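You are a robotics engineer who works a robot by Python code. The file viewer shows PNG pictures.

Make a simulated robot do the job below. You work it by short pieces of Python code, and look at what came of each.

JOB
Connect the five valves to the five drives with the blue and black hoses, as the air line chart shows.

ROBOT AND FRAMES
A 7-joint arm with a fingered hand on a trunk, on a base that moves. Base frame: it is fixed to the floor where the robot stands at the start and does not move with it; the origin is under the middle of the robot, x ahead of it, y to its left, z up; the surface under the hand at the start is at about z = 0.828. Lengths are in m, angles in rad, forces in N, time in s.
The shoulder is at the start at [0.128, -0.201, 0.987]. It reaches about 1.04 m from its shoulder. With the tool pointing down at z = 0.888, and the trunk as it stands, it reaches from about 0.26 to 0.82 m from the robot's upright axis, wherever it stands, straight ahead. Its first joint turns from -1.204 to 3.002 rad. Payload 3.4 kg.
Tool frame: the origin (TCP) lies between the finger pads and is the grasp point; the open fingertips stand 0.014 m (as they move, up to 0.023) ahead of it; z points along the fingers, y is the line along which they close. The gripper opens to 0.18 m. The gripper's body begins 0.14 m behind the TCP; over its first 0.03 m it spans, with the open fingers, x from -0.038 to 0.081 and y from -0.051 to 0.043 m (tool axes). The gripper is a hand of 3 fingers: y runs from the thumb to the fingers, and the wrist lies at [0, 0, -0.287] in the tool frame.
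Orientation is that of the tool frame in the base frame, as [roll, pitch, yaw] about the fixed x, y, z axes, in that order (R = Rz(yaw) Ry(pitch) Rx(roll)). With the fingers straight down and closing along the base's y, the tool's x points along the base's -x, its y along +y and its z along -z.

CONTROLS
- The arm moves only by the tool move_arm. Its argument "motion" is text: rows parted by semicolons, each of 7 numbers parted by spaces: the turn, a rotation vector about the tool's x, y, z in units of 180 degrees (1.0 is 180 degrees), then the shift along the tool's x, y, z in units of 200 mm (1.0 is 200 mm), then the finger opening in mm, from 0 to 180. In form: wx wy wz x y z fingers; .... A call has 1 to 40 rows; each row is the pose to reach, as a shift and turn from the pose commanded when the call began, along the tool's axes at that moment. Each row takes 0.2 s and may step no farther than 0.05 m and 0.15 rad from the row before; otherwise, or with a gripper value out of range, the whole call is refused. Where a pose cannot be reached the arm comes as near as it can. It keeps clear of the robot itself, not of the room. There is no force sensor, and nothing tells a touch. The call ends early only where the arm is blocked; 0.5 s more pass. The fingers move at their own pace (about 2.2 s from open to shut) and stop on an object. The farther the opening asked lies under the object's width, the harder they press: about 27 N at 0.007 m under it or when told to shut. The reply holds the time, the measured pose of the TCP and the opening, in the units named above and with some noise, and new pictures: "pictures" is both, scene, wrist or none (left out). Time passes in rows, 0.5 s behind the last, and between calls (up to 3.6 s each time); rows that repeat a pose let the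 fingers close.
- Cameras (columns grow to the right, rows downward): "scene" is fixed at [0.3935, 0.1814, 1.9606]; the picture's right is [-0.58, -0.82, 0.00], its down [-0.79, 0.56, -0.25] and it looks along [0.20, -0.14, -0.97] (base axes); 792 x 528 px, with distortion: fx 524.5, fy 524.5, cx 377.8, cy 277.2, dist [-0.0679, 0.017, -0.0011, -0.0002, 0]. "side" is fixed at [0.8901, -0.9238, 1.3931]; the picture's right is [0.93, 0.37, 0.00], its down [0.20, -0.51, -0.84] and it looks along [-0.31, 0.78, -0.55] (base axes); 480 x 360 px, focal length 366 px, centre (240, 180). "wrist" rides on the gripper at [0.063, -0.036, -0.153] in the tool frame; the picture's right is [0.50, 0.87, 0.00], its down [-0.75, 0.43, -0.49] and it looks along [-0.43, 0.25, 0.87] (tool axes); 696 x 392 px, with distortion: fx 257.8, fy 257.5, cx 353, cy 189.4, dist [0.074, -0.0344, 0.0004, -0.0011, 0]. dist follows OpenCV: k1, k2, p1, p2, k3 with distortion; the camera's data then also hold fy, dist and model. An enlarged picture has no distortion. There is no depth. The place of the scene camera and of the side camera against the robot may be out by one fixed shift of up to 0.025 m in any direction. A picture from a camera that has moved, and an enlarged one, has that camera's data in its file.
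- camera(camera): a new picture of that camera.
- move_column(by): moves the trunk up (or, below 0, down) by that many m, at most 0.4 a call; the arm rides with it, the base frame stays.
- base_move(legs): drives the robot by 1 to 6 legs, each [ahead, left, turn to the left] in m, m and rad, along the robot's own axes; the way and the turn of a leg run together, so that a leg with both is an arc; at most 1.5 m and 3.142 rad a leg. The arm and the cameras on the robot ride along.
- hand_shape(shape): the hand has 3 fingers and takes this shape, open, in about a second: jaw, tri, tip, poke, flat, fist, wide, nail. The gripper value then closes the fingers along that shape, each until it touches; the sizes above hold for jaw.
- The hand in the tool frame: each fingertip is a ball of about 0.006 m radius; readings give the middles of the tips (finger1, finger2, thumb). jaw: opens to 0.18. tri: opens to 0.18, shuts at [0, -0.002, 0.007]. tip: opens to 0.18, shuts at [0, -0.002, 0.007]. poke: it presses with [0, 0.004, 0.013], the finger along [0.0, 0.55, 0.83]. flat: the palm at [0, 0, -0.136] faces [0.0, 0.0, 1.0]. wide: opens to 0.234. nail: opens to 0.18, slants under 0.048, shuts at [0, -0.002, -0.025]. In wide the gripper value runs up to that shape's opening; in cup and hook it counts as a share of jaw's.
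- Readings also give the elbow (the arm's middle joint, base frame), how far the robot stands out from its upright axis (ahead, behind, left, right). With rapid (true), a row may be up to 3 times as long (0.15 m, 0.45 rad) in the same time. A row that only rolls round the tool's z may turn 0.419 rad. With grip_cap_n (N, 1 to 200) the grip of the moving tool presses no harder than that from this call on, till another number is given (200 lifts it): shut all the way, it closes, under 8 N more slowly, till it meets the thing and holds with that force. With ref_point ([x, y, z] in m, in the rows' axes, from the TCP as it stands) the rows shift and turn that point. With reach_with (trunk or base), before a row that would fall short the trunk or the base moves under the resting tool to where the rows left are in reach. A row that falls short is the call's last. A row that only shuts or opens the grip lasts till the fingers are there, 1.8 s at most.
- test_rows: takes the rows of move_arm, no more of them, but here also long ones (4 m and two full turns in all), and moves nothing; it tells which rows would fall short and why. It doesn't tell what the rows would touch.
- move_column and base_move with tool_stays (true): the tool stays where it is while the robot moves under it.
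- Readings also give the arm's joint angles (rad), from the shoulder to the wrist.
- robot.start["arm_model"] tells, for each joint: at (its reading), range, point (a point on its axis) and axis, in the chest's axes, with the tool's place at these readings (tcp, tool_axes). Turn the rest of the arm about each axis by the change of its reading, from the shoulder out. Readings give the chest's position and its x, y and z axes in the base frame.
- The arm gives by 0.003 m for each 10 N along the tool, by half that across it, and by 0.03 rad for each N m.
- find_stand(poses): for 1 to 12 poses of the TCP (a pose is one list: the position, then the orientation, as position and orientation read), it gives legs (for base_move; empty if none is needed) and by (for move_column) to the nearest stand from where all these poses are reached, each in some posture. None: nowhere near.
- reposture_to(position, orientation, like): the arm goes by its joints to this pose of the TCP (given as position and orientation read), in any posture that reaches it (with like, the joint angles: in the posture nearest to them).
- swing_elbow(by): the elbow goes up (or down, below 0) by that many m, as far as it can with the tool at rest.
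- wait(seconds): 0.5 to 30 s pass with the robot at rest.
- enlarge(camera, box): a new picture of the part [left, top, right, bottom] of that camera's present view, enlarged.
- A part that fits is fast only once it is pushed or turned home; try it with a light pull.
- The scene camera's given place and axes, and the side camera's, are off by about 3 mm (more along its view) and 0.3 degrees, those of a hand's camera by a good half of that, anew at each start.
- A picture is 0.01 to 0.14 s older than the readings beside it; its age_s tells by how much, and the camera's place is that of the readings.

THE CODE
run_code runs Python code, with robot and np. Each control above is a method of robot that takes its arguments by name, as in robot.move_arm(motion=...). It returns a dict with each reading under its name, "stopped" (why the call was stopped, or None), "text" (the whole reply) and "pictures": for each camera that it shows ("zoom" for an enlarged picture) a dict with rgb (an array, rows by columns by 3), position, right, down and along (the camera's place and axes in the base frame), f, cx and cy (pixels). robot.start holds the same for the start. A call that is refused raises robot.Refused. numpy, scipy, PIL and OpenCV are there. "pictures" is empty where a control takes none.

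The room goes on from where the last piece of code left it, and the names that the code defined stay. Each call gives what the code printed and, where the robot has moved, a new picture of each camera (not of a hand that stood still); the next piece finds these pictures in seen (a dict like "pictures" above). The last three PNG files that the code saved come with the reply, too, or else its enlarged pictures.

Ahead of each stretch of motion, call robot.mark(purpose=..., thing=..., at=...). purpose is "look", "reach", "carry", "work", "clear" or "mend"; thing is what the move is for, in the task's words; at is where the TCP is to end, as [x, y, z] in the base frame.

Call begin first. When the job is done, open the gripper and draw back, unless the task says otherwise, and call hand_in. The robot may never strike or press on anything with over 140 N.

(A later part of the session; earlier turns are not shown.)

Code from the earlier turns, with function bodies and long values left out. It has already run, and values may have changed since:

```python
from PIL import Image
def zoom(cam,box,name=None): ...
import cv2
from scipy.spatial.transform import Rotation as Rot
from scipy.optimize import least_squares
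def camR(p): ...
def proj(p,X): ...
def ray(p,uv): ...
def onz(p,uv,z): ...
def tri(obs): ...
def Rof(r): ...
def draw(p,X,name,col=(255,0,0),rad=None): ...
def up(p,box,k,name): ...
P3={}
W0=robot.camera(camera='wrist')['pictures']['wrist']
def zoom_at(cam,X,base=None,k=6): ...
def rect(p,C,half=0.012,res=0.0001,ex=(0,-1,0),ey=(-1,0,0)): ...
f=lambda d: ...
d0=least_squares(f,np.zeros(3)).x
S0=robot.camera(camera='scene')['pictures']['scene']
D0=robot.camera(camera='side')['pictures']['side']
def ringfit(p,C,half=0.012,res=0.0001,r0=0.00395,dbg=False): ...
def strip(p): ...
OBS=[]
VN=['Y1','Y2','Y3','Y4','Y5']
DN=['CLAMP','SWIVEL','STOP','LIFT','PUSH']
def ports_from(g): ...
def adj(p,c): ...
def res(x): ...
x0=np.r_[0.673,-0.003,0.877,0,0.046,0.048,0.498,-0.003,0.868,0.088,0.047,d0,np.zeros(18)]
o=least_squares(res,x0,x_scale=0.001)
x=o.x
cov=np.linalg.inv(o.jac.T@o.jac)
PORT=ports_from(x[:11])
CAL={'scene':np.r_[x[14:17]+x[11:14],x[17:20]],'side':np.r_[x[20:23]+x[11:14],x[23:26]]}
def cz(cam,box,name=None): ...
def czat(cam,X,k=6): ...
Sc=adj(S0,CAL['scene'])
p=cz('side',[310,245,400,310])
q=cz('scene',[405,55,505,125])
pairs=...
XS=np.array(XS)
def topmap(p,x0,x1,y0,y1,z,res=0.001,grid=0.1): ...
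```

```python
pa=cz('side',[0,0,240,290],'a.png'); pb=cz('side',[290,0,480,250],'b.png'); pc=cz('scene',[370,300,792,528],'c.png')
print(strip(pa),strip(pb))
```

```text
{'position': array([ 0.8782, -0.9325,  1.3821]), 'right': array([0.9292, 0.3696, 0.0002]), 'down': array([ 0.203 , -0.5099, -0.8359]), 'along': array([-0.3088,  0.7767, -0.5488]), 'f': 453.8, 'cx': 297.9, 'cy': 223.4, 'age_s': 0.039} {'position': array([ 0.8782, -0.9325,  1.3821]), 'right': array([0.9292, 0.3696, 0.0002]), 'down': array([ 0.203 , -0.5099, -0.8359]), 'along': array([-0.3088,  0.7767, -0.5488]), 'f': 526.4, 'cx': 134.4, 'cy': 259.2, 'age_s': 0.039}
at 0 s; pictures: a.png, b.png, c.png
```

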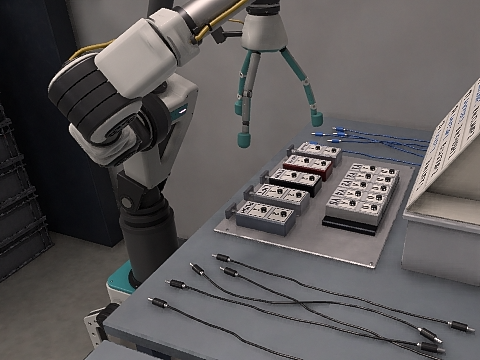

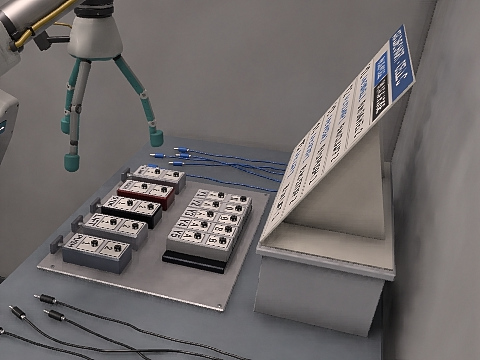

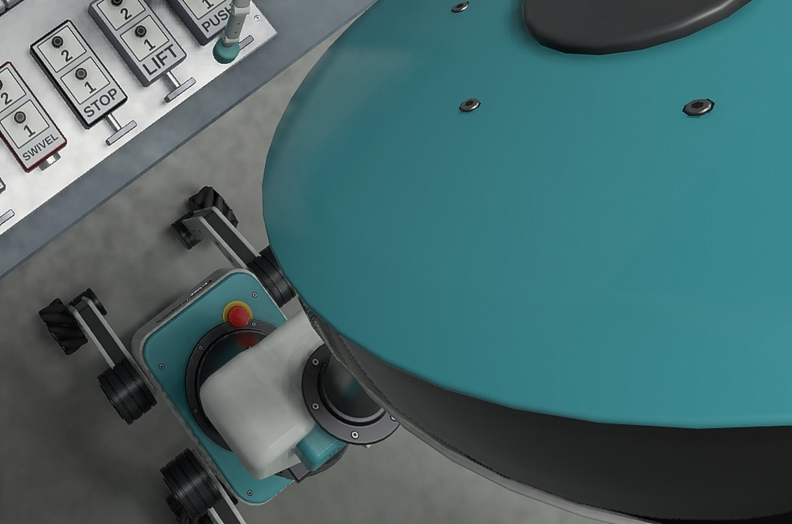

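```python
pb=cz('side',[310,0,450,240],'a.png')
ps=cz('scene',[150,0,440,275],'b.png')
p1=cz('scene',[195,330,285,430]); 
Image.fromarray(p1['rgb']).save('c.png')
```

```text
at 0 s; pictures: a.png, b.png, c.png
```

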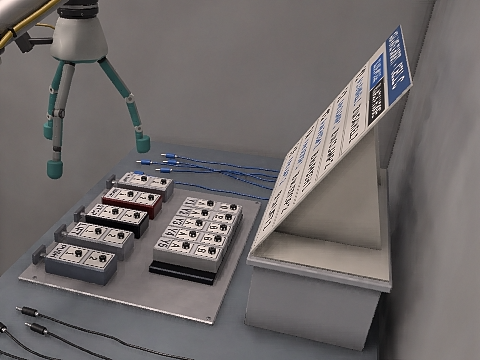

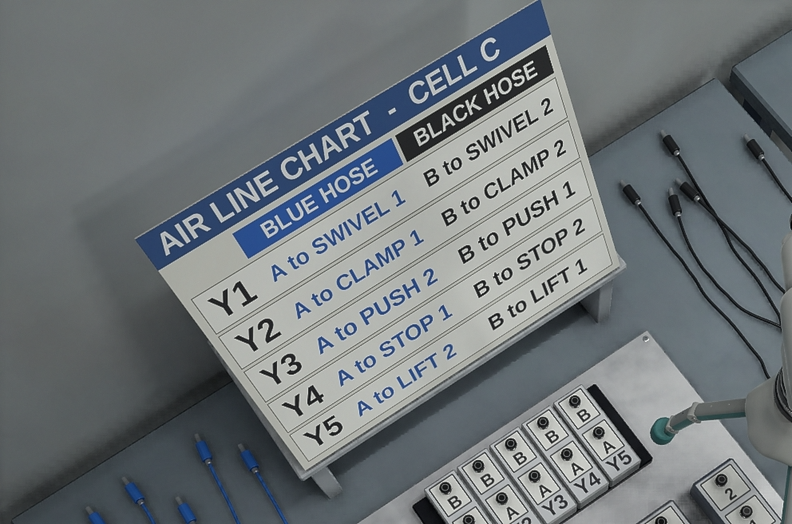

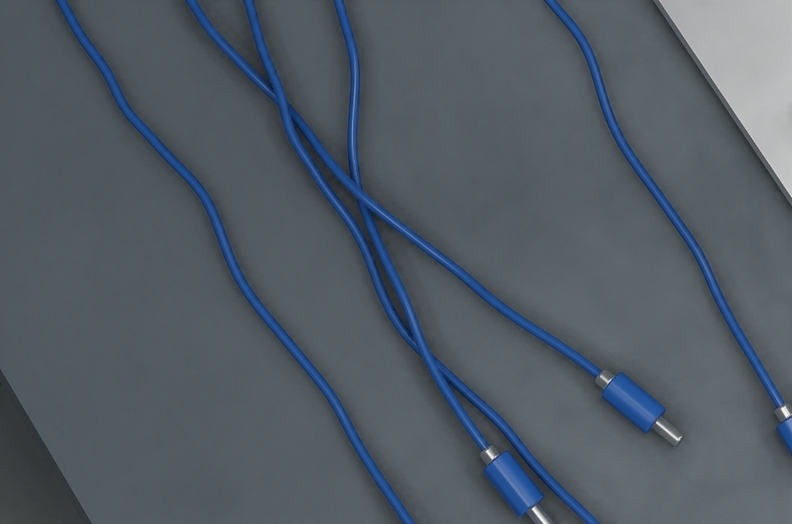

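```python
for a,b in [((413,85),(541,0)),((401,24),(136,238)),((249,252),(617,270)),((246,320),(598,322))]:
    print(tri([(pb,a),(ps,b)]))
print(onz(ps,[(304,470)],0.92),onz(ps,[(331,498)],0.82))
ZT=0.820
def plugview(X,cam='scene',half=0.035,res=0.0002):
    p=czat(cam,X); return rect(p,X,half,res),p
G={'b1f':(0.905,0.261),'b1n':(0.445,0.28),'bRf':(0.947,0.298),'bQf':(0.893,0.356),'bPf':(0.95,0.395),'b5f':(0.945,0.448),'bPn':(0.499,0.327),'bQn':(0.437,0.36),'bRn':(0.499,0.383),'b5n':(0.483,0.425),
'k1f':(0.93,-0.336),'k2f':(0.885,-0.374),'k3f':(0.89,-0.401),'k4f':(0.96,-0.424),'k5f':(0.89,-0.51),'k1n':(0.47,-0.318)}
ims=[plugview(np.r_[G[k],0.8266])[0] for k in G]
Image.fromarray(np.vstack([np.hstack(ims[i*4:i*4+4]) for i in range(4)])).save('a.png')
```

```text
(array([ 0.9518, -0.2133,  1.2138]), [0.0014507863110719533, 0.0014507863110721957])
(array([0.9503, 0.207 , 1.2159]), [0.0007800478913376107, 0.0007800478913375582])
(array([ 0.7986, -0.2076,  0.9529]), [0.00015917781175881952, 0.00015917781175873484])
(array([ 0.8093, -0.1961,  0.8177]), [0.000512763954675295, 0.0005127639546752934])
[[0.8151 0.2099 0.92  ]] [[0.8077 0.2055 0.82  ]]
at 0 s; pictures: a.png
```

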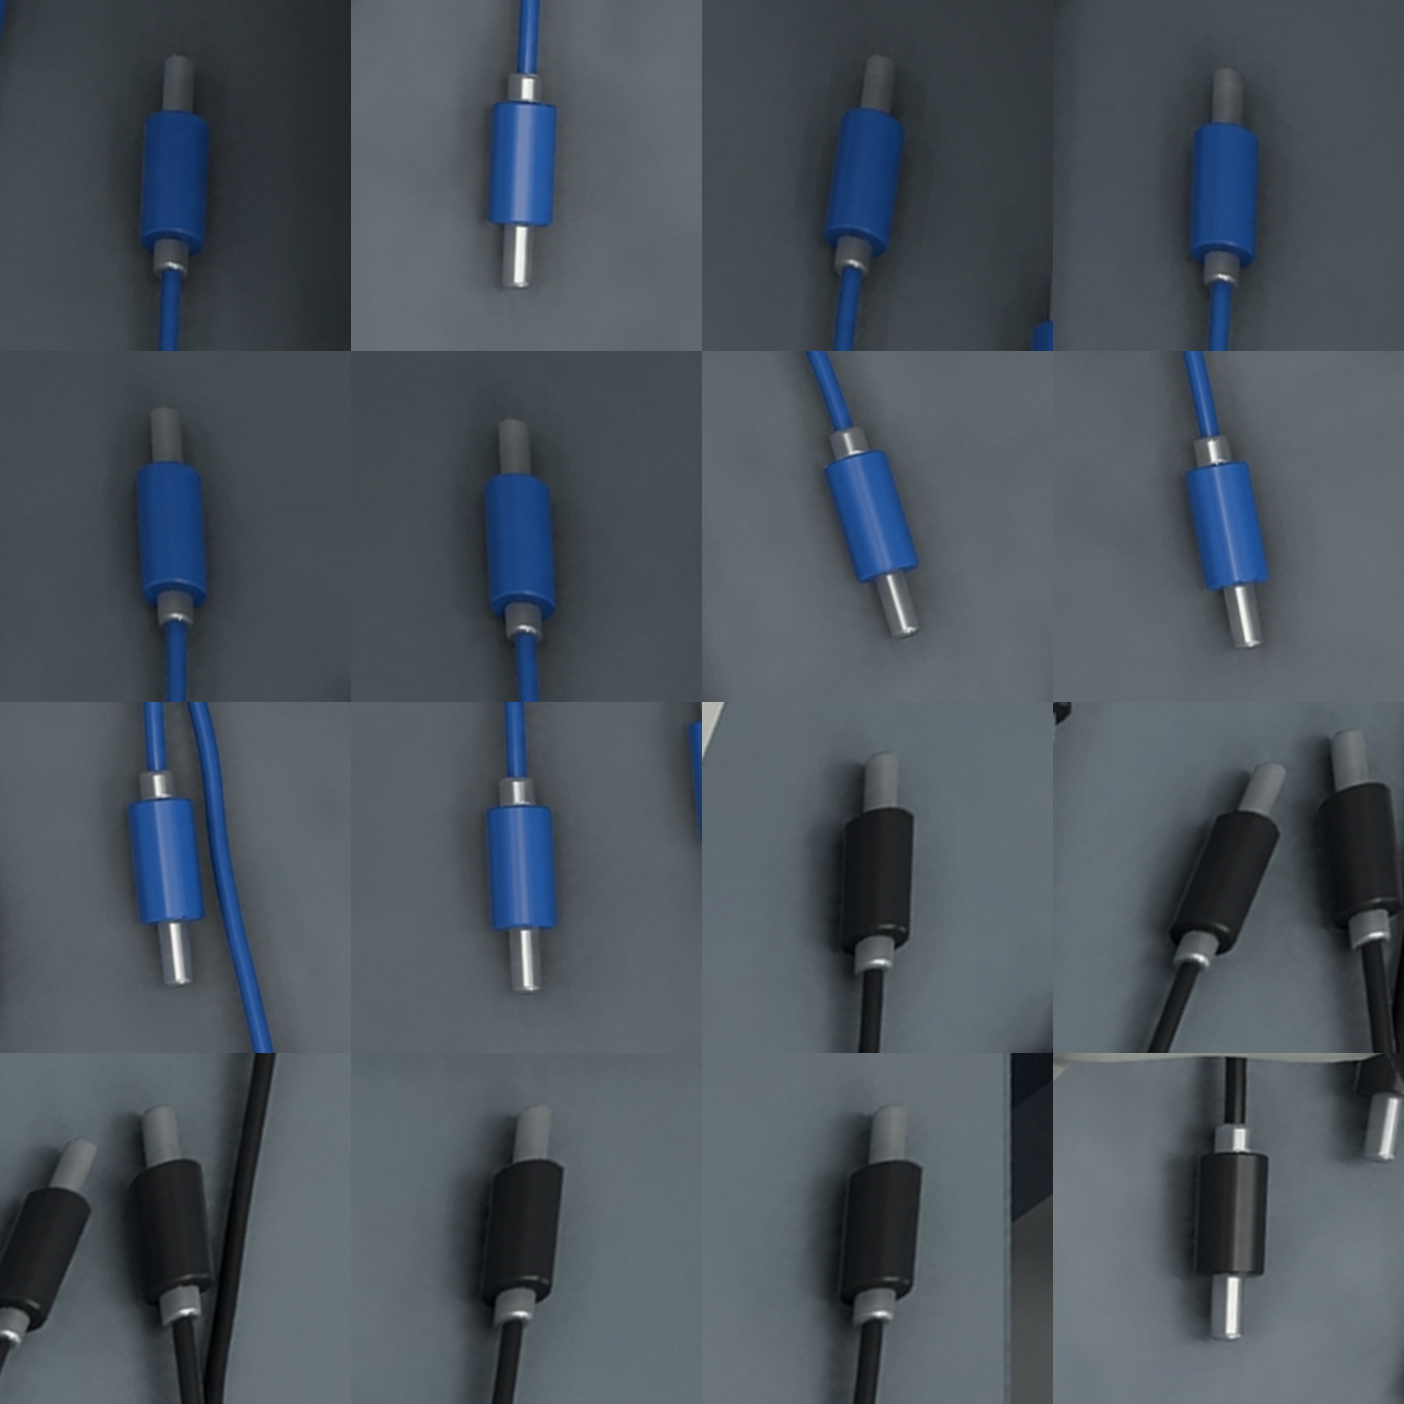

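```python
AM=robot.start['arm_model']; QA=np.array(AM['at']); QR=np.array(AM['range']); JP=np.array(AM['point']); JA=np.array(AM['axis']); JA/=np.linalg.norm(JA,axis=1,keepdims=True)
T0p=np.array(AM['tcp']); T0R=np.array(AM['tool_axes']).T; u,_,vt=np.linalg.svd(T0R); T0R=u@vt
def rod(a,t):
    K=np.array([[0,-a[2],a[1]],[a[2],0,-a[0]],[-a[1],a[0],0]]); return np.eye(3)+np.sin(t)*K+(1-np.cos(t))*K@K
def fk(q,ch):
    R=ch[1].copy(); t=ch[0].copy(); pts=[];ax=[]
    for i in range(7):
        pts.append(R@JP[i]+t); ax.append(R@JA[i]); Q=rod(JA[i],q[i]-QA[i]); t=t+R@(JP[i]-Q@JP[i]); R=R@Q
    return R@T0p+t,R@T0R,np.array(pts),np.array(ax)
def chest(r):
    M=np.array(r['chest axes']).T; u,_,vt=np.linalg.svd(M); return np.array(r['chest position']),u@vt
ch0=chest(robot.start); a=fk(np.array(robot.start['joint angles']),ch0); print(a[0],Rot.from_matrix(a[1]).as_euler('xyz'),a[2])
def ik(P,R,ch,q0,it=80,mid=0.0):
    q=np.array(q0,float); lo,hi=QR[:,0]+0.03,QR[:,1]-0.03
    for _ in range(it):
        p,Rr,pts,ax=fk(q,ch); e=np.r_[P-p,0.3*Rot.from_matrix(R@Rr.T).as_rotvec()]
        J=np.vstack([np.cross(ax,p-pts).T,0.3*ax.T])
        m=(q-QR.mean(1))/(QR[:,1]-QR[:,0])*2; g=-mid*np.sign(m)*np.abs(m)**5
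        free=np.ones(7,bool)
        for _2 in range(3):
            Jf=J*free; Ji=Jf.T@np.linalg.inv(Jf@Jf.T+1e-4*np.eye(6)); dq=Ji@e+(np.eye(7)-Ji@Jf)@(g*free)
            bad=((q>=hi)&(dq>0))|((q<=lo)&(dq<0))
            if not (bad&free).any(): break
            free&=~bad
        n=np.abs(dq).max(); dq*=min(1,0.3/max(n,1e-9)); q=np.clip(q+dq,lo,hi)
        if np.linalg.norm(e)<2e-4 and n<3e-3: break
    p,Rr,pts,ax=fk(q,ch); return q,np.linalg.norm(np.r_[P-p,0.3*Rot.from_matrix(R@Rr.T).as_rotvec()])
def Rpick(psi,beta):
    a=np.array([np.cos(psi),np.sin(psi),0]); n=np.array([0,0,1.]); z=np.cos(beta)*a-np.sin(beta)*n; y=-(np.sin(beta)*a+np.cos(beta)*n); return np.array([np.cross(y,z),y,z]).T
def Rins(phi,beta):
    a=np.array([0,0,-1.]); n=np.array([np.cos(phi),np.sin(phi),0]); z=np.cos(beta)*a-np.sin(beta)*n; y=-(np.sin(beta)*a+np.cos(beta)*n); return np.array([np.cross(y,z),y,z]).T
D=np.radians
def pose(P,R): return [float(v) for v in np.r_[P,Rot.from_matrix(R).as_euler('xyz')]]
b=D(32)
for nm,ps_ in {'k1f':[pose([0.93,-0.336,0.84],Rpick(0,b))],'k1n':[pose([0.47,-0.318,0.84],Rpick(D(180),b))],'ins':[pose([0.72,0.09,0.9],Rins(D(270),b))],
  'all':[pose([0.93,-0.336,0.84],Rpick(0,b)),pose([0.47,-0.318,0.84],Rpick(D(180),b)),pose([0.72,0.09,0.9],Rins(D(270),b)),pose([0.5,-0.18,0.9],Rins(D(270),b))],
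  'both':[pose([0.93,-0.336,0.84],Rpick(0,b)),pose([0.47,-0.318,0.84],Rpick(D(180),b)),pose([0.72,0.09,0.9],Rins(D(270),b)),pose([0.95,0.45,0.84],Rpick(0,b)),pose([0.47,0.4,0.84],Rpick(D(180),b))]}.items():
    try: print(nm,robot.find_stand(poses=ps_)['text'])
    except Exception as e: print(nm,e)
```

```text
[ 0.4969 -0.1478  1.0578] [-3.1376  0.0047 -3.1416] [[ 0.128  -0.1259  0.9865]
 [ 0.1281 -0.2008  0.9865]
 [ 0.1947 -0.2785  1.0398]
 [ 0.3664 -0.4359  1.1788]
 [ 0.4391 -0.3682  1.2427]
 [ 0.4955 -0.1466  1.345 ]
 [ 0.4958 -0.1468  1.29  ]]
k1f legs: []
by: 0.0
k1n legs: []
by: 0.0
ins legs: [[0.075, 0.0, 0.0]]
by: 0.0
all legs: [[0.075, 0.0, 0.0]]
by: 0.0
both legs: [[0.15, 0.225, 0.0]]
by: 0.0
at 0 s; pictures: scene, wrist, side
```

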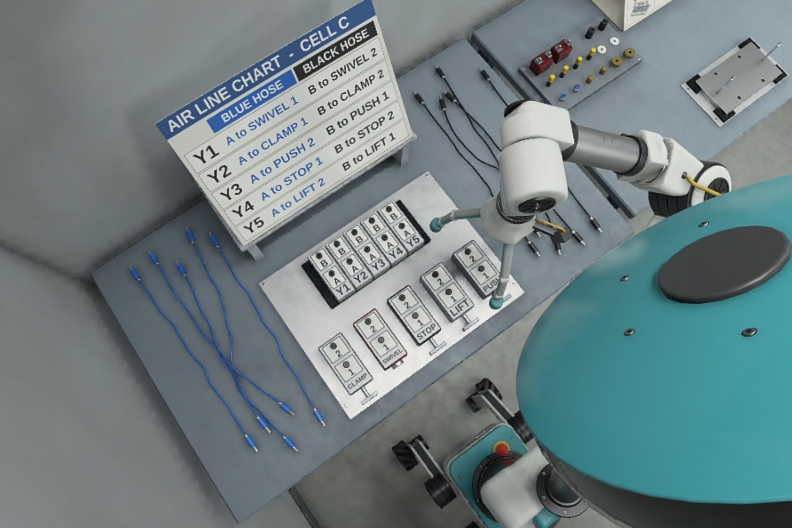

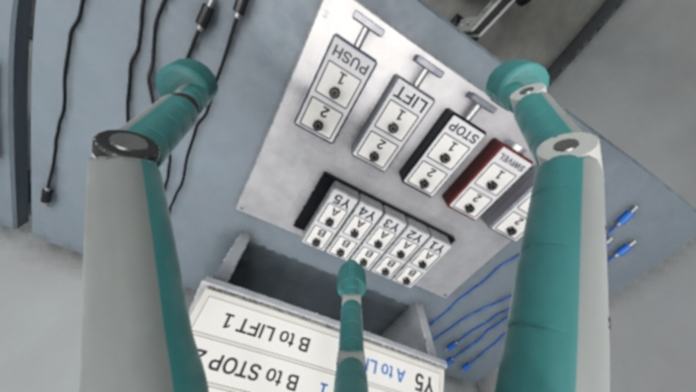

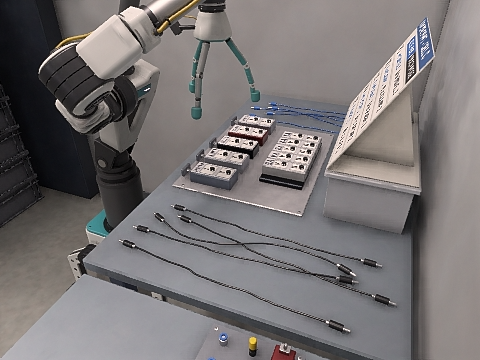

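```python
print(onz(Sc,[(292,490),(318,526)],0.0))
rng=np.random.default_rng(0)
def margin(q): return float(np.min(np.minimum(q-QR[:,0],QR[:,1]-q)[:6]))
def best(P,R,ch,n=6):
    bq,bm=None,-1
    for i in range(n):
        q0=np.array([rng.uniform(0.3,2.3),rng.uniform(0.2,1.2),rng.uniform(-1.6,0),rng.uniform(0.8,1.8),rng.uniform(-2,2),rng.uniform(-1.5,1.5),rng.uniform(-2,2)])
        q,e=ik(np.array(P),R,ch,q0,60,mid=0.3)
        if e<2e-3 and margin(q)>bm and fk(q,ch)[2][3][2]>1.0: bq,bm=q,margin(q)
    return bq,bm
import time; t=time.time()
cases={'kf':([0.96,-0.42,0.84],Rpick(0,b)),'k5f':([0.89,-0.51,0.84],Rpick(0,b)),'kn180':([0.47,-0.35,0.84],Rpick(D(180),b)),'kn240':([0.55,-0.3,0.84],Rpick(D(240),b)),
'B270':([0.72,0.09,0.9],Rins(D(270),b)),'B90':([0.72,0.0,0.9],Rins(D(90),b)),'D180':([0.5,-0.1,0.9],Rins(D(150),b)),'D90':([0.545,0.17,0.9],Rins(D(90),b))}
for h in (1.15,1.28,1.4):
    ch=(np.array([0.1,0.0,h]),np.eye(3)); print('h',h)
    for k,(P,R) in cases.items():
        q,m=best(P,R,ch); print('  ',k,round(m,2),None if q is None else (np.round(q,2),np.round(fk(q,ch)[2][3],2)))
print(time.time()-t)
```

```text
[[0.3361 0.5799 0.    ]
 [0.1843 0.5717 0.    ]]
h 1.15
   kf 0.94 (array([ 1.25,  0.9 , -1.62,  1.25,  0.54, -0.39, -2.04]), array([ 0.36, -0.48,  1.07]))
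   k5f 1.04 (array([ 1.12,  1.1 , -1.33,  1.07, -1.53,  0.32, -0.15]), array([ 0.3 , -0.53,  1.07]))
   kn180 0.12 (array([ 1.65, -0.29,  2.01,  1.38,  0.56,  1.77,  2.18]), array([ 0.49, -0.12,  1.17]))
   kn240 0.08 (array([ 1.79,  0.37, -2.29,  1.7 ,  1.87, -1.92,  0.12]), array([ 0.48, -0.31,  1.21]))
   B270 0.81 (array([ 1.48,  0.42, -1.5 ,  1.17, -1.22,  1.2 ,  2.23]), array([ 0.48, -0.32,  1.12]))
   B90 0.22 (array([ 1.79, -0.12, -1.99,  1.13,  1.75, -1.79,  2.71]), array([ 0.49, -0.12,  1.22]))
   D180 0.23 (array([ 2.05,  0.44, -1.98,  2.28, -1.77,  1.52, -0.81]), array([ 0.44, -0.33,  1.31]))
   D90 -1 None
h 1.28
   kf 0.85 (array([ 1.01,  0.73, -1.55,  0.88,  0.12, -0.15, -1.7 ]), array([ 0.38, -0.43,  1.12]))
   k5f 0.85 (array([ 0.86,  0.93, -1.32,  0.88, -0.7 ,  0.08, -1.02]), array([ 0.31, -0.49,  1.12]))
   kn180 0.17 (array([ 1.36, -0.23,  1.92,  1.18,  0.81,  1.76,  2.26]), array([ 0.49, -0.14,  1.19]))
   kn240 0.13 (array([ 1.48,  0.34, -2.23,  1.49,  1.66, -1.88,  0.12]), array([ 0.48, -0.3 ,  1.23]))
   B270 0.81 (array([ 1.2 ,  0.41, -1.33,  1.5 ,  1.53, -1.15, -0.59]), array([ 0.46, -0.32,  1.16]))
   B90 0.22 (array([ 1.49, -0.18, -1.88,  0.57, -1.77,  1.73, -0.82]), array([ 0.49, -0.1 ,  1.24]))
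   D180 0.29 (array([ 1.75,  0.36, -2.1 ,  2.22, -2.1 ,  1.52, -0.66]), array([ 0.48, -0.31,  1.33]))
   D90 -1 None
h 1.4
   kf -1 None
   k5f 0.58 (array([ 0.75,  0.23,  0.66,  0.61,  0.6 , -0.63,  2.02]), array([ 0.39, -0.3 ,  1.15]))
   kn180 0.19 (array([ 1.08, -0.04,  1.84,  0.7 ,  1.04,  1.82,  2.48]), array([ 0.45, -0.22,  1.21]))
   kn240 0.13 (array([ 1.13,  0.26, -2.06,  1.12,  1.38, -1.87, -0.01]), array([ 0.45, -0.27,  1.23]))
   B270 0.7 (array([ 1.11,  0.3 , -1.52,  0.88, -1.3 ,  0.96,  1.93]), array([ 0.45, -0.28,  1.24]))
   B90 0.13 (array([ 1.09, -0.27, -1.55,  0.6 ,  0.85, -1.73,  2.51]), array([ 0.44, -0.06,  1.24]))
   D180 0.45 (array([ 1.42,  0.37, -2.11,  2.06, -2.39,  1.55, -0.7 ]), array([ 0.48, -0.31,  1.33]))
   D90 -1 None
1.620800495147705
at 0 s; pictures: none, as the robot has not moved
```

```python
def ony(p,uv,y):
    d=ray(p,uv); o=np.array(p['position']); return o+d*((y-o[1])/d[:,1])[:,None]
for uv in [(725,263),(560,493),(500,449),(478,432)]:
    X=ony(Sc,[uv],-0.006)[0]; print(uv,X,ch0[1].T@(X-ch0[0]))
# outline rays of the head -> distance to neck axis and height along it
for uv in [(517,365),(545,440),(650,485),(790,500),(560,280),(650,212),(790,176)]:
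    d=ch0[1].T@ray(Sc,[uv])[0]; o=ch0[1].T@(Sc['position']-ch0[0])
    print(uv,[np.round(o+d*((h-o[2])/d[2]),3) for h in (0.72,0.78)])
print(onz(Sc,[(405,455),(487,392),(440,492)],0.05))
```

```text
(725, 263) [ 0.3409 -0.006   1.7109] [-0.0543  0.0008  0.7511]
(560, 493) [ 0.08   -0.006   0.9756] [-0.0257 -0.0022 -0.0286]
(500, 449) [ 0.1499 -0.006   0.6922] [ 0.1438 -0.0033 -0.2662]
(478, 432) [ 0.1905 -0.006   0.5497] [ 0.2341 -0.0039 -0.3838]
(517, 365) [array([-0.022,  0.105,  0.72 ]), array([-0.04 ,  0.122,  0.78 ])]
(545, 440) [array([-0.06 ,  0.121,  0.72 ]), array([-0.07 ,  0.134,  0.78 ])]
(650, 485) [array([-0.104,  0.097,  0.72 ]), array([-0.104,  0.116,  0.78 ])]
(790, 500) [array([-0.144,  0.056,  0.72 ]), array([-0.135,  0.083,  0.78 ])]
(560, 280) [array([0.002, 0.052, 0.72 ]), array([-0.021,  0.08 ,  0.78 ])]
(650, 212) [array([ 0.003, -0.021,  0.72 ]), array([-0.021,  0.024,  0.78 ])]
(790, 176) [array([-0.033, -0.1  ,  0.72 ]), array([-0.049, -0.037,  0.78 ])]
[[ 0.2081  0.1844  0.05  ]
 [ 0.2126 -0.1803  0.05  ]
 [ 0.039   0.1585  0.05  ]]
at 0 s; pictures: none, as the robot has not moved
```

```python
def gam(p,g=0.6): return (255*(p['rgb']/255.)**g).astype(np.uint8)
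Image.fromarray(gam(cz('side',[40,200,200,340]))).save('a.png')
Image.fromarray(gam(cz('scene',[560,130,720,250]))).save('b.png')
Image.fromarray(gam(zoom('wrist',[380,0,696,180]))).save('c.png')
```

```text
at 0 s; pictures: a.png, b.png, c.png
```

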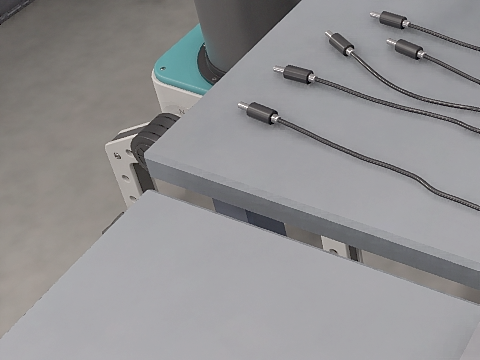

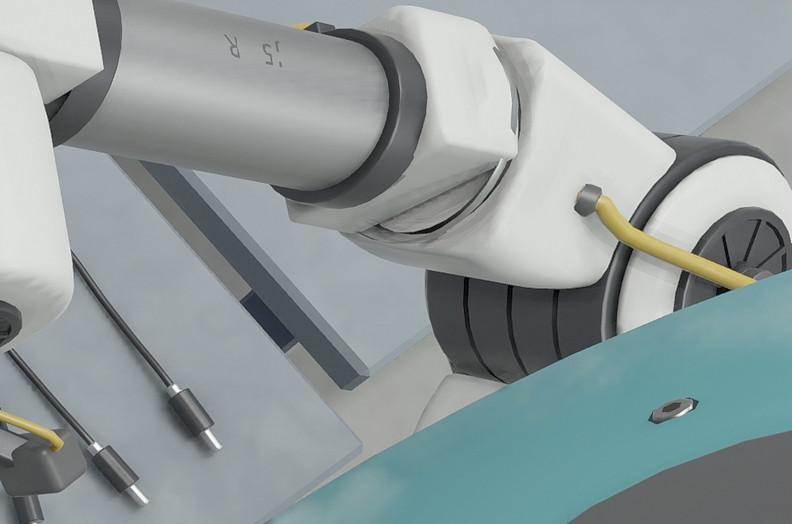

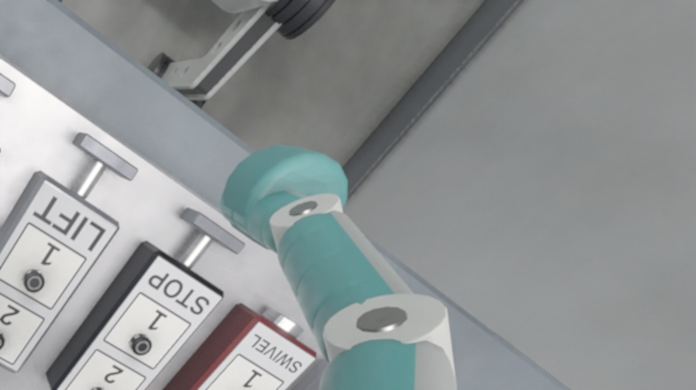

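```python
b=D(35)
cases={'kf':([0.96,-0.42,0.84],Rpick(0,b)),'k5f':([0.89,-0.51,0.84],Rpick(0,b)),'kn180':([0.47,-0.4,0.84],Rpick(D(180),b)),'kn220':([0.52,-0.36,0.84],Rpick(D(220),b)),'kn260':([0.65,-0.3,0.84],Rpick(D(260),b)),
'bf':([0.95,0.448,0.84],Rpick(0,b)),'bn180':([0.47,0.38,0.84],Rpick(D(180),b)),'bn140':([0.52,0.36,0.84],Rpick(D(140),b)),'bn100':([0.65,0.3,0.84],Rpick(D(100),b)),
'B270':([0.72,0.09,0.9],Rins(D(270),b)),'B90':([0.72,0.0,0.9],Rins(D(90),b)),'B135':([0.72,0.0,0.9],Rins(D(135),b)),'D150':([0.5,-0.1,0.9],Rins(D(150),b)),'D90':([0.545,0.17,0.9],Rins(D(90),b)),'D270':([0.5,0.0,0.9],Rins(D(270),b))}
print(' '*22,' '.join(f'{k:>6}' for k in cases))
for bx in (0.18,0.24):
  for yb in (0.1,0.2,0.28):
    for h in (1.1,1.2,1.3):
        ch=(np.array([bx,yb,h]),np.eye(3))
        print(f'{bx} {yb} {h}'.ljust(22),' '.join(f'{best(P,R,ch,8)[1]:6.2f}' for k,(P,R) in cases.items()))
```

```text
kf    k5f  kn180  kn220  kn260     bf  bn180  bn140  bn100   B270    B90   B135   D150    D90   D270
0.18 0.1 1.1             1.08   1.11   0.27   0.03   0.08  -1.00   0.09  -1.00   0.11   0.83   0.21   0.40  -1.00   0.22   0.18
0.18 0.1 1.2             0.97   1.03   0.21   0.06   0.10  -1.00   0.03   0.53   0.86   0.96   0.27   0.47  -1.00   0.20   0.27
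0.18 0.1 1.3             0.93   0.95   0.35   0.14   0.19  -1.00  -1.00   0.48   0.79   1.04   0.08   0.51  -1.00   0.23   0.37
0.18 0.2 1.1             0.77   0.73   0.35   0.13   0.07   0.17   0.27   0.09  -1.00   0.77   0.30   0.38  -1.00   0.31   0.33
0.18 0.2 1.2             0.70   0.83   0.39   0.04   0.14   0.11   0.28   0.70   0.98   0.87   0.30   0.43  -1.00   0.28   0.36
0.18 0.2 1.3             0.68   0.41   0.35   0.23   0.25  -1.00   0.28   0.69   0.98   0.96   0.36   0.51  -1.00   0.33   0.47
0.18 0.28 1.1            0.30   0.33   0.27   0.03   0.11   0.40   0.27  -1.00   0.80   0.67   0.23   0.36  -1.00   0.23   0.46
0.18 0.28 1.2            0.32  -1.00   0.06   0.03   0.20   0.36   0.31   0.63   0.95   0.78   0.28   0.45  -1.00  -1.00   0.48
0.18 0.28 1.3           -1.00  -1.00  -1.00   0.29   0.34   0.27   0.32   0.64   1.02   0.89   0.37   0.53  -1.00   0.35   0.60
0.24 0.1 1.1             1.17   1.06   0.23   0.03   0.08  -1.00   0.16   0.19   0.41   0.73   0.35   0.40  -1.00   0.20   0.07
0.24 0.1 1.2             1.08   1.16   0.25   0.03   0.08  -1.00   0.13   0.60   0.87   0.75   0.29   0.46  -1.00   0.23   0.10
0.24 0.1 1.3             1.20   1.17   0.28   0.14   0.13  -1.00   0.05   0.55   0.87   0.83   0.33   0.47  -1.00   0.20   0.22
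0.24 0.2 1.1             1.04   1.05   0.45   0.14   0.14   0.24   0.37  -1.00   0.66   0.74   0.37   0.37  -1.00   0.35   0.17
0.24 0.2 1.2             0.97   0.97   0.58   0.10   0.09   0.20   0.39   0.78   0.78   0.77   0.30   0.08  -1.00   0.38   0.19
0.24 0.2 1.3             0.83   0.89   0.50   0.15   0.08   0.12   0.37   0.77   0.97   0.85   0.35   0.45  -1.00   0.35   0.32
0.24 0.28 1.1            0.73   0.54   0.42   0.33   0.25   0.46   0.37   0.03   0.30   0.66   0.24   0.31  -1.00   0.34   0.32
0.24 0.28 1.2            0.60   0.68   0.42   0.12   0.09   0.32   0.40   0.73   0.76   0.82  -1.00   0.35  -1.00   0.37   0.34
0.24 0.28 1.3            0.56  -1.00   0.40   0.24   0.28   0.36   0.42   0.73   0.94   0.91   0.35   0.19  -1.00   0.36   0.44
at 0 s; pictures: none, as the robot has not moved
```

```python
robot.mark(purpose='reach',thing='black hose',at=[0.501,-0.153,1.055])
r=robot.move_column(by=0.25,tool_stays=True); print(r['text'])
```

```text
clock: 4.4
position: [0.5007, -0.153, 1.0543]
orientation: [3.139, -0.002, -3.141]
width: 0.1799
shape: jaw
fingertips: [[0.0826, 0.0481, 0.0065], [-0.0827, 0.0484, 0.0072], [0.0, -0.0962, 0.0065]]
joint angles: [1.981, 0.78, -1.827, 1.73, -1.311, 1.545, 2.482]
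elbow: [0.3101, -0.4496, 1.3466]
trunk travel left (down, up): [-0.35, 0.192]
robot x, y, heading: [0.0009, -0.0038, 0.002]
stands out: [0.603, 0.255, 0.235, 0.534]
chest position: [0.0135, -0.0045, 1.2459]
chest axes: [[0.9993, 0.0002, -0.0383], [0.0, 1.0, 0.0041], [0.0383, -0.0041, 0.9993]]
at 4 s; pictures: scene, wrist, side
```

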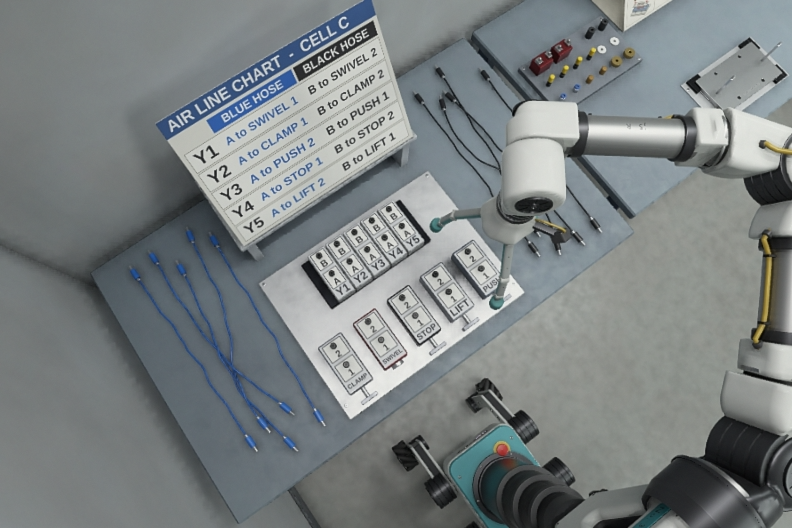

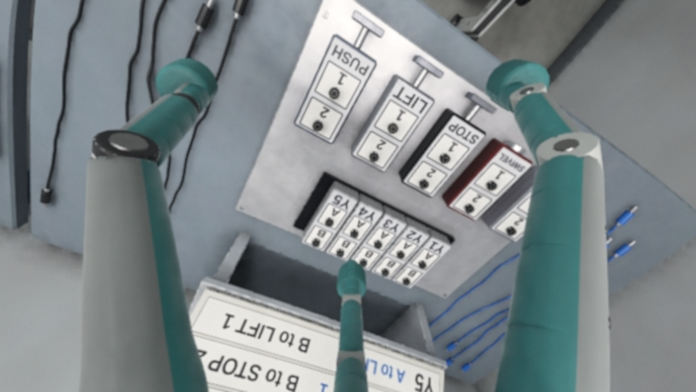

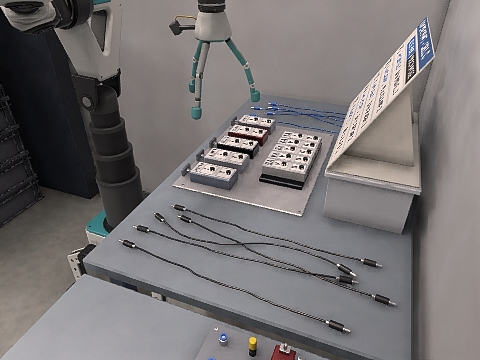

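```python
from scipy.interpolate import PchipInterpolator, CubicSpline
from scipy.spatial.transform import Slerp
from scipy.ndimage import gaussian_filter1d
ST={'r':r,'w':180.0}
def cur(): r=ST['r']; return np.array(r['position']),Rof(r)
def dense(wps,P0,R0,w0,vs=0.045,vr=0.135,blend=0.9):
    Ps=[P0]+[np.array(w[0],float) for w in wps]; Rs=[R0]+[w[1] for w in wps]; Ws=[w0]+[w[2] for w in wps]
    sp=[w[3] if len(w)>3 else 1.0 for w in wps]
    T=[0]
    for i in range(1,len(Ps)):
        T.append(T[-1]+max(np.linalg.norm(Ps[i]-Ps[i-1])/vs,Rot.from_matrix(Rs[i-1].T@Rs[i]).magnitude()/vr,0.3)/sp[i-1])
    T=np.array(T); dt=0.05; t=np.arange(-2.5*blend,T[-1]+2.5*blend+dt,dt); tc=np.clip(t,0,T[-1])
    P=np.stack([np.interp(tc,T,np.array(Ps)[:,k]) for k in range(3)],1); W=np.interp(tc,T,Ws)
    Q=Slerp(T,Rot.from_matrix(np.array(Rs)))(tc).as_quat()
    for i in range(1,len(Q)):
        if Q[i]@Q[i-1]<0: Q[i]*=-1
    if blend>0:
        P=gaussian_filter1d(P,blend/dt,axis=0,mode='nearest'); Q=gaussian_filter1d(Q,blend/dt,axis=0,mode='nearest')
    a,b_=-blend,T[-1]+blend; n=int(np.ceil(b_-a-1e-6)); ts=np.linspace(a,b_,n+1)[1:]
    out=[]
    for x in ts:
        i=min(np.searchsorted(t,x),len(t)-1); out.append((P[i],Rot.from_quat(Q[i]).as_matrix(),W[i]))
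    out[-1]=(Ps[-1],Rs[-1],Ws[-1]); return out
def rows_of(path,P0,R0):
    return '; '.join(' '.join(f'{v:.5f}' for v in np.r_[Rot.from_matrix(R0.T@R).as_rotvec()/np.pi,R0.T@(P-P0)/0.2])+f' {w:.1f}' for P,R,w in path)
def test(wps,**k):
    P0,R0=cur(); path=dense(wps,P0,R0,ST['w'],**k); print(len(path),'rows'); print(robot.test_rows(motion=rows_of(path[:40],P0,R0))['text']); return path
def brief(r):
    print('t',r['clock'],'pos',r['position'],'ori',r['orientation'],'w',r['width'],'stopped',r['stopped']); print(' tips',r['fingertips'],'\n q',r['joint angles'],'elbow',r['elbow'],'chest',r['chest position'])
    extra=[l for l in r['text'].split('\n') if not any(l.startswith(k) for k in ('clock','position','orientation','width','shape','fingertips','joint','elbow','trunk travel','robot x','stands','chest'))]
    if extra: print(' ',extra)
def run(path,base=None,**k):
    P0,R0=cur() if base is None else base
    while path:
        part,path=path[:40],path[40:]
        r=robot.move_arm(motion=rows_of(part,P0,R0),**k); ST['r']=r; ST['w']=part[-1][2]; P0,R0=part[-1][:2]; ST['cmd']=(P0,R0)
        P,R=cur(); e=np.linalg.norm(P-P0); er=Rot.from_matrix(R.T@R0).magnitude()
        if r['stopped'] or (path and (e>0.01 or er>0.05)): break
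    brief(r); print(' err mm',np.round((P-P0)*1000,1),'rad',np.round(Rot.from_matrix(R@R0.T).as_rotvec(),4)); return r
def go(wps,vs=0.045,vr=0.135,blend=0.9,base=None,**k):
    P0,R0=cur() if base is None else base
    return run(dense(wps,P0,R0,ST['w'],vs,vr,blend),base=base,**k)
# plug model: C = middle of the body's front face, a = axis towards the stem tip
RB,LB,RS,LS,RC,LC=0.0064,0.0244,0.003,0.013,0.0035,0.006
def plug_lines(p,C,a,n=10):
    o=np.array(p['position']); a=a/np.linalg.norm(a); out=[]
    v=o-C; v=v-a*(v@a); d=np.linalg.norm(v); v/=d; s=np.cross(a,v)
    for (t0,t1,rad) in ((-LB+0.0015,-0.0015,RB),(0.001,LS-0.001,RS)):
        c=rad/d
        for sg in (1,-1):
            nn=c*v+sg*np.sqrt(1-c*c)*s
            for t in np.linspace(t0,t1,n): out.append((C+a*t+nn*rad,nn,t,rad))
    view=(C-o)/np.linalg.norm(C-o); k=np.sign(view@a)
    for t,rad,sg in ((-0.0002,RB-0.0001,1),(-LB+0.0002,RB-0.0001,-1),(LS-0.0002,RS-0.0002,1)):
        for th in np.linspace(-1.1,1.1,n):
            nn=(sg*k*np.cos(th)*v+np.sin(th)*s)
            if rad>0.005 and abs(np.sin(th))*rad<0.0038 and sg*k<0: continue
            out.append((C+a*t+nn*rad,nn*0.5+sg*a,t,rad))
    return out
def draw_plug(p,C,a,im=None,col=(255,0,0)):
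    im=p['rgb'].copy() if im is None else im
    for u in proj(p,np.array([l[0] for l in plug_lines(p,C,a)])): cv2.circle(im,(int(u[0]*16),int(u[1]*16)),14,col,-1,cv2.LINE_AA,4)
    return im
from scipy.ndimage import map_coordinates
def edge_obs(p,C,a,srch,vis=None):
    L=plug_lines(p,C,a); X=np.array([l[0] for l in L]); u=proj(p,X)
    t=np.array([l[2] for l in L]); N=np.array([l[1] for l in L]); ax=a/np.linalg.norm(a)
    tang=np.array([ax if i<40 else np.cross(ax,N[i]) for i in range(len(L))])
    tu=proj(p,X+1e-4*tang)-u; tu/=np.linalg.norm(tu,axis=1,keepdims=True)+1e-12; nu=np.c_[-tu[:,1],tu[:,0]]
    pxmm=p['f']/((C-p['position'])@p['along'])*0.001; S=max(srch*1000*pxmm,2.5); g=np.arange(-S,S+0.01,0.5)
    if '_bl' not in p: p['_bl']=cv2.GaussianBlur(np.sqrt(p['rgb'].astype(np.float32)+4),(0,0),0.9)
    prof=0
    for off in (-0.3*pxmm,0,0.3*pxmm):
        pts=u[:,None,:]+g[None,:,None]*nu[:,None,:]+off*tu[:,None,:]
        prof=prof+np.stack([map_coordinates(p['_bl'][...,c],[pts[...,1],pts[...,0]],order=1,mode='nearest') for c in range(3)],-1)/3
    gr=np.linalg.norm(np.gradient(prof,axis=1),axis=2)*2; j=(gr*np.exp(-0.5*(g/S)**2*1.5)).argmax(1); st=gr[np.arange(len(L)),j]
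    w=np.clip(st/0.25,0,1)*(j>0)*(j<len(g)-1); H,W=p['rgb'].shape[:2]; w=w*(u[:,0]>2)*(u[:,0]<W-3)*(u[:,1]>2)*(u[:,1]<H-3)
    if vis is not None: w=w*vis(np.array(p['position']),X)
    return u+g[j][:,None]*nu,nu,w,pxmm,len(L)
def fit_plug(pics,par,x0,sig=None,vis=None,sched=(0.002,0.0012,0.0007,0.0005)):
    x=np.array(x0,float)
    for srch in sched:
        C,a=par(x); E=[edge_obs(p,C,a,srch,vis) for p in pics]; M=[[(l[2],l[0]-C-a*l[2]) for l in plug_lines(p,C,a)] for p in pics]
        def f(x):
            C2,a2=par(x); Q=Rot.from_rotvec(np.cross(a,a2)).as_matrix(); out=[]
            for p,(e,nu,w,pxmm,n),m in zip(pics,E,M):
                X=np.array([C2+a2*t+Q@o for t,o in m]); out.append(((proj(p,X)-e)*nu).sum(1)*w/pxmm/0.15)
            if sig is not None: out.append((x-x0)/sig)
            return np.concatenate(out)
        o=least_squares(f,x,loss='cauchy',x_scale=0.001); x=o.x
    nw=sum((e[2]>0.5).sum() for e in E); rr=np.concatenate([e[2] for e in E])>0.5
    return x,(int(nw),round(float(np.mean(np.abs(o.fun[:len(rr)][rr])<1.5)),2))
ZP=0.8265
def par_table(x): 
    a=np.array([np.cos(x[2]),np.sin(x[2]),0]); return np.array([x[0],x[1],ZP])+a*LB/2,a
def crop_plug(p,C,a,size=340,half=0.032):
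    im=draw_plug(p,C,a); u=proj(p,C-a*0.008)[0]; h=half*p['f']/((C-p['position'])@p['along'])
    M=np.array([[size/2/h,0,size/2-u[0]*size/2/h],[0,size/2/h,size/2-u[1]*size/2/h]]); return cv2.warpAffine(im,M,(size,size),flags=cv2.INTER_CUBIC)
def find_table(x,y,psi,cams=('scene',)):
    pics=[czat(c,np.array([x,y,ZP])) for c in cams]
    xx,q=fit_plug(pics,par_table,[x,y,psi],sched=(0.003,0.002,0.0012,0.0007,0.0005)); return xx,q,[crop_plug(p,*par_table(xx)) for p in pics]
xk,q,ims=find_table(0.929,-0.3365,-0.04); print(xk,q)
xk2,q,ims2=find_table(0.929,-0.3365,-0.04,('side',)); print(xk2,q)
Image.fromarray(np.hstack(ims+ims2)).save('a.png')
ZH=0.001; RHO=0.0203
def grasp_pose(x,beta,back=0.0195,h=0.0125):
    C,a=par_table(x); R=Rpick(x[2],beta); M=C-a*back; M[2]=ZT+h
    return M-R@np.array([0,RHO/2,ZH]),R
Pg,Rg=grasp_pose(xk,D(35)); print(Pg)
path=test([(Pg+[-0.03,0,0.07],Rg,28)])
```

```text
[ 0.9288 -0.3359 -0.0444] (63, 0.68)
[ 0.9287 -0.3358 -0.0361] (62, 0.79)
[ 0.9265 -0.3358  0.8414]
15 rows
every row is in reach
fingertips at the last pose, as now bent (base frame): [[0.871, -0.417, 0.871], [0.879, -0.251, 0.87], [0.957, -0.337, 0.988]]
at 4 s; pictures: scene, wrist, side, a.png
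```

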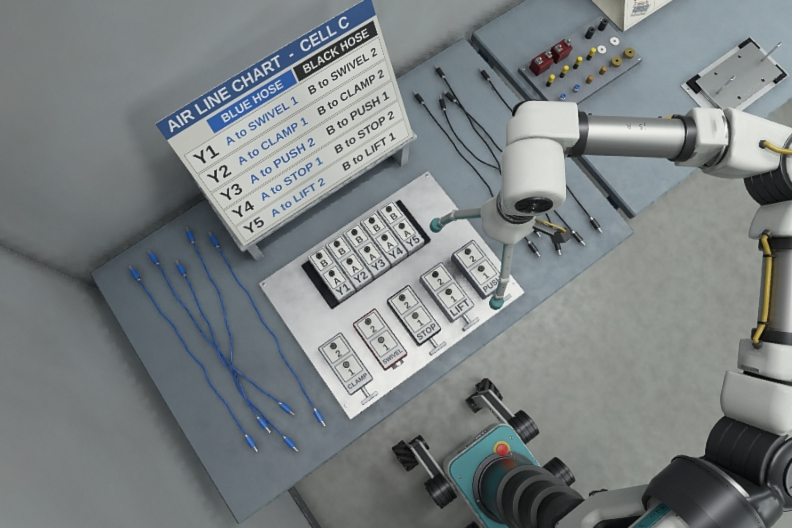

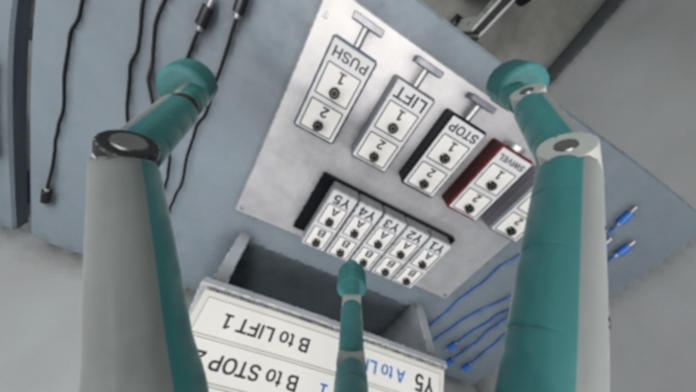

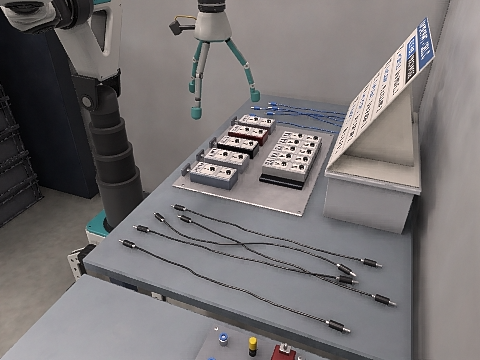

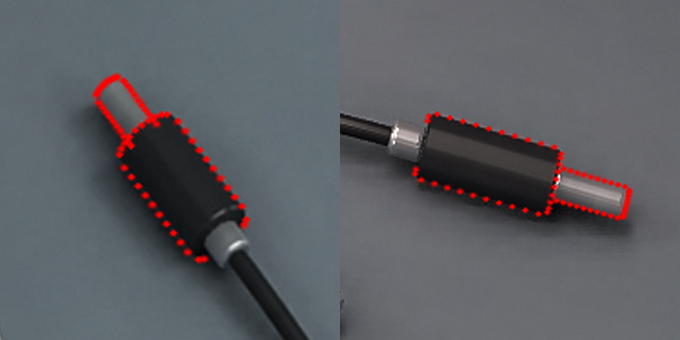

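```python
P0,R0=cur()
def slerp(Ra,Rb,t): return Slerp([0,1],Rot.from_matrix([Ra,Rb]))(t).as_matrix()
pre=Pg+np.array([-0.03,0,0.06])
path=dense([([0.70,-0.30,0.99],slerp(R0,Rg,0.6),28),(pre,Rg,28)],P0,R0,28)
print(robot.test_rows(motion=rows_of(path,P0,R0))['text'])
robot.mark(purpose='reach',thing='black hose',at=list(map(float,Pg)))
r=run(path)
```

```text
every row is in reach
fingertips at the last pose, as now bent (base frame): [[0.871, -0.417, 0.861], [0.879, -0.251, 0.86], [0.957, -0.337, 0.978]]
t 8.6 pos [0.8956, -0.3355, 0.9025] ori [-2.183, 0.001, -1.617] w 0.0275 stopped None
 tips [[0.0182, 0.0099, 0.0068], [-0.0166, 0.0093, 0.0068], [0.0005, -0.0197, 0.0054]] 
 q [1.625, 0.658, -2.047, 0.965, -2.051, 0.356, 0.906] elbow [0.3508, -0.4121, 1.2354] chest [0.0159, -0.0059, 1.2446]
 err mm [-0.9  0.3  1.1] rad [ 0.0011  0.0013 -0.0018]
at 9 s; pictures: scene, wrist, side
```

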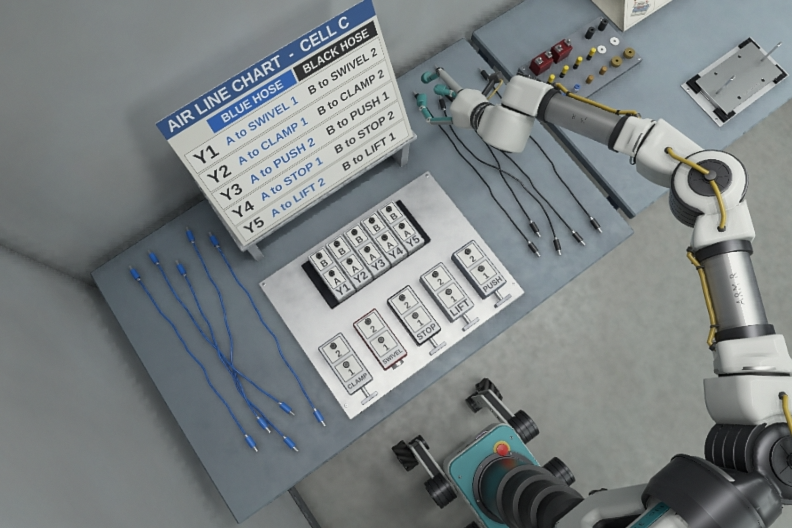

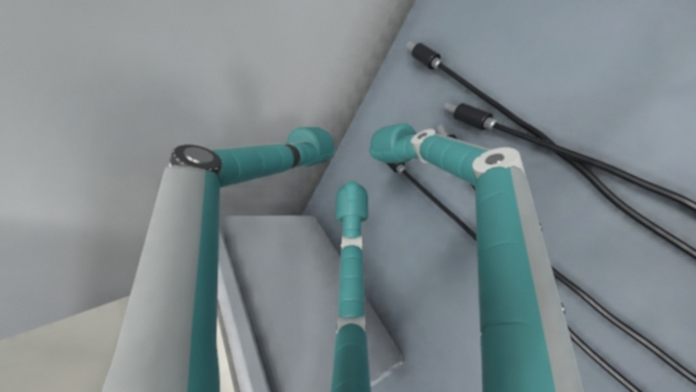

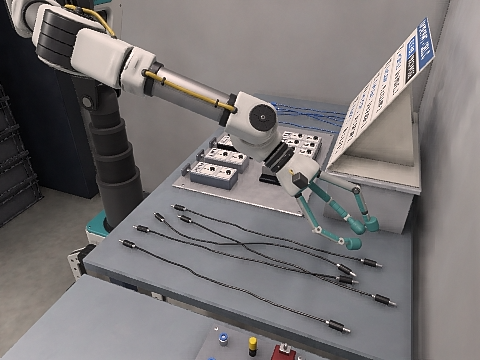

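```python
P,R=cur(); tp=np.array(ST['r']['fingertips'])
def padc(tp):
    rad=tp[:,:2]/np.linalg.norm(tp[:,:2],axis=1,keepdims=True); return tp+np.c_[rad*0.006,-0.0055*np.ones(3)]
def drawhand(p,name):
    P,R=cur(); tp=np.array(ST['r']['fingertips']); im=p['rgb'].copy()
    for X,rad,col in [(x,0.006,(255,0,0)) for x in tp@R.T+P]+[(x,0.012,(255,255,0)) for x in padc(tp)@R.T+P]:
        u=proj(p,X)[0]; rr=rad*p['f']/((X-p['position'])@p['along']); cv2.circle(im,(int(u[0]*16),int(u[1]*16)),int(rr*16),col,1,cv2.LINE_AA,4)
    if name: Image.fromarray(im).save(name)
    return im
p=cz('side',[300,195,390,262]); im=drawhand(p,None); Image.fromarray(im).resize((960,720),Image.BICUBIC).save('a.png')
p=zoom('wrist',[270,110,440,235]); drawhand(p,'b.png')
p=cz('scene',[430,110,620,265],'c.png')
```

```text
at 9 s; pictures: a.png, b.png, c.png
```

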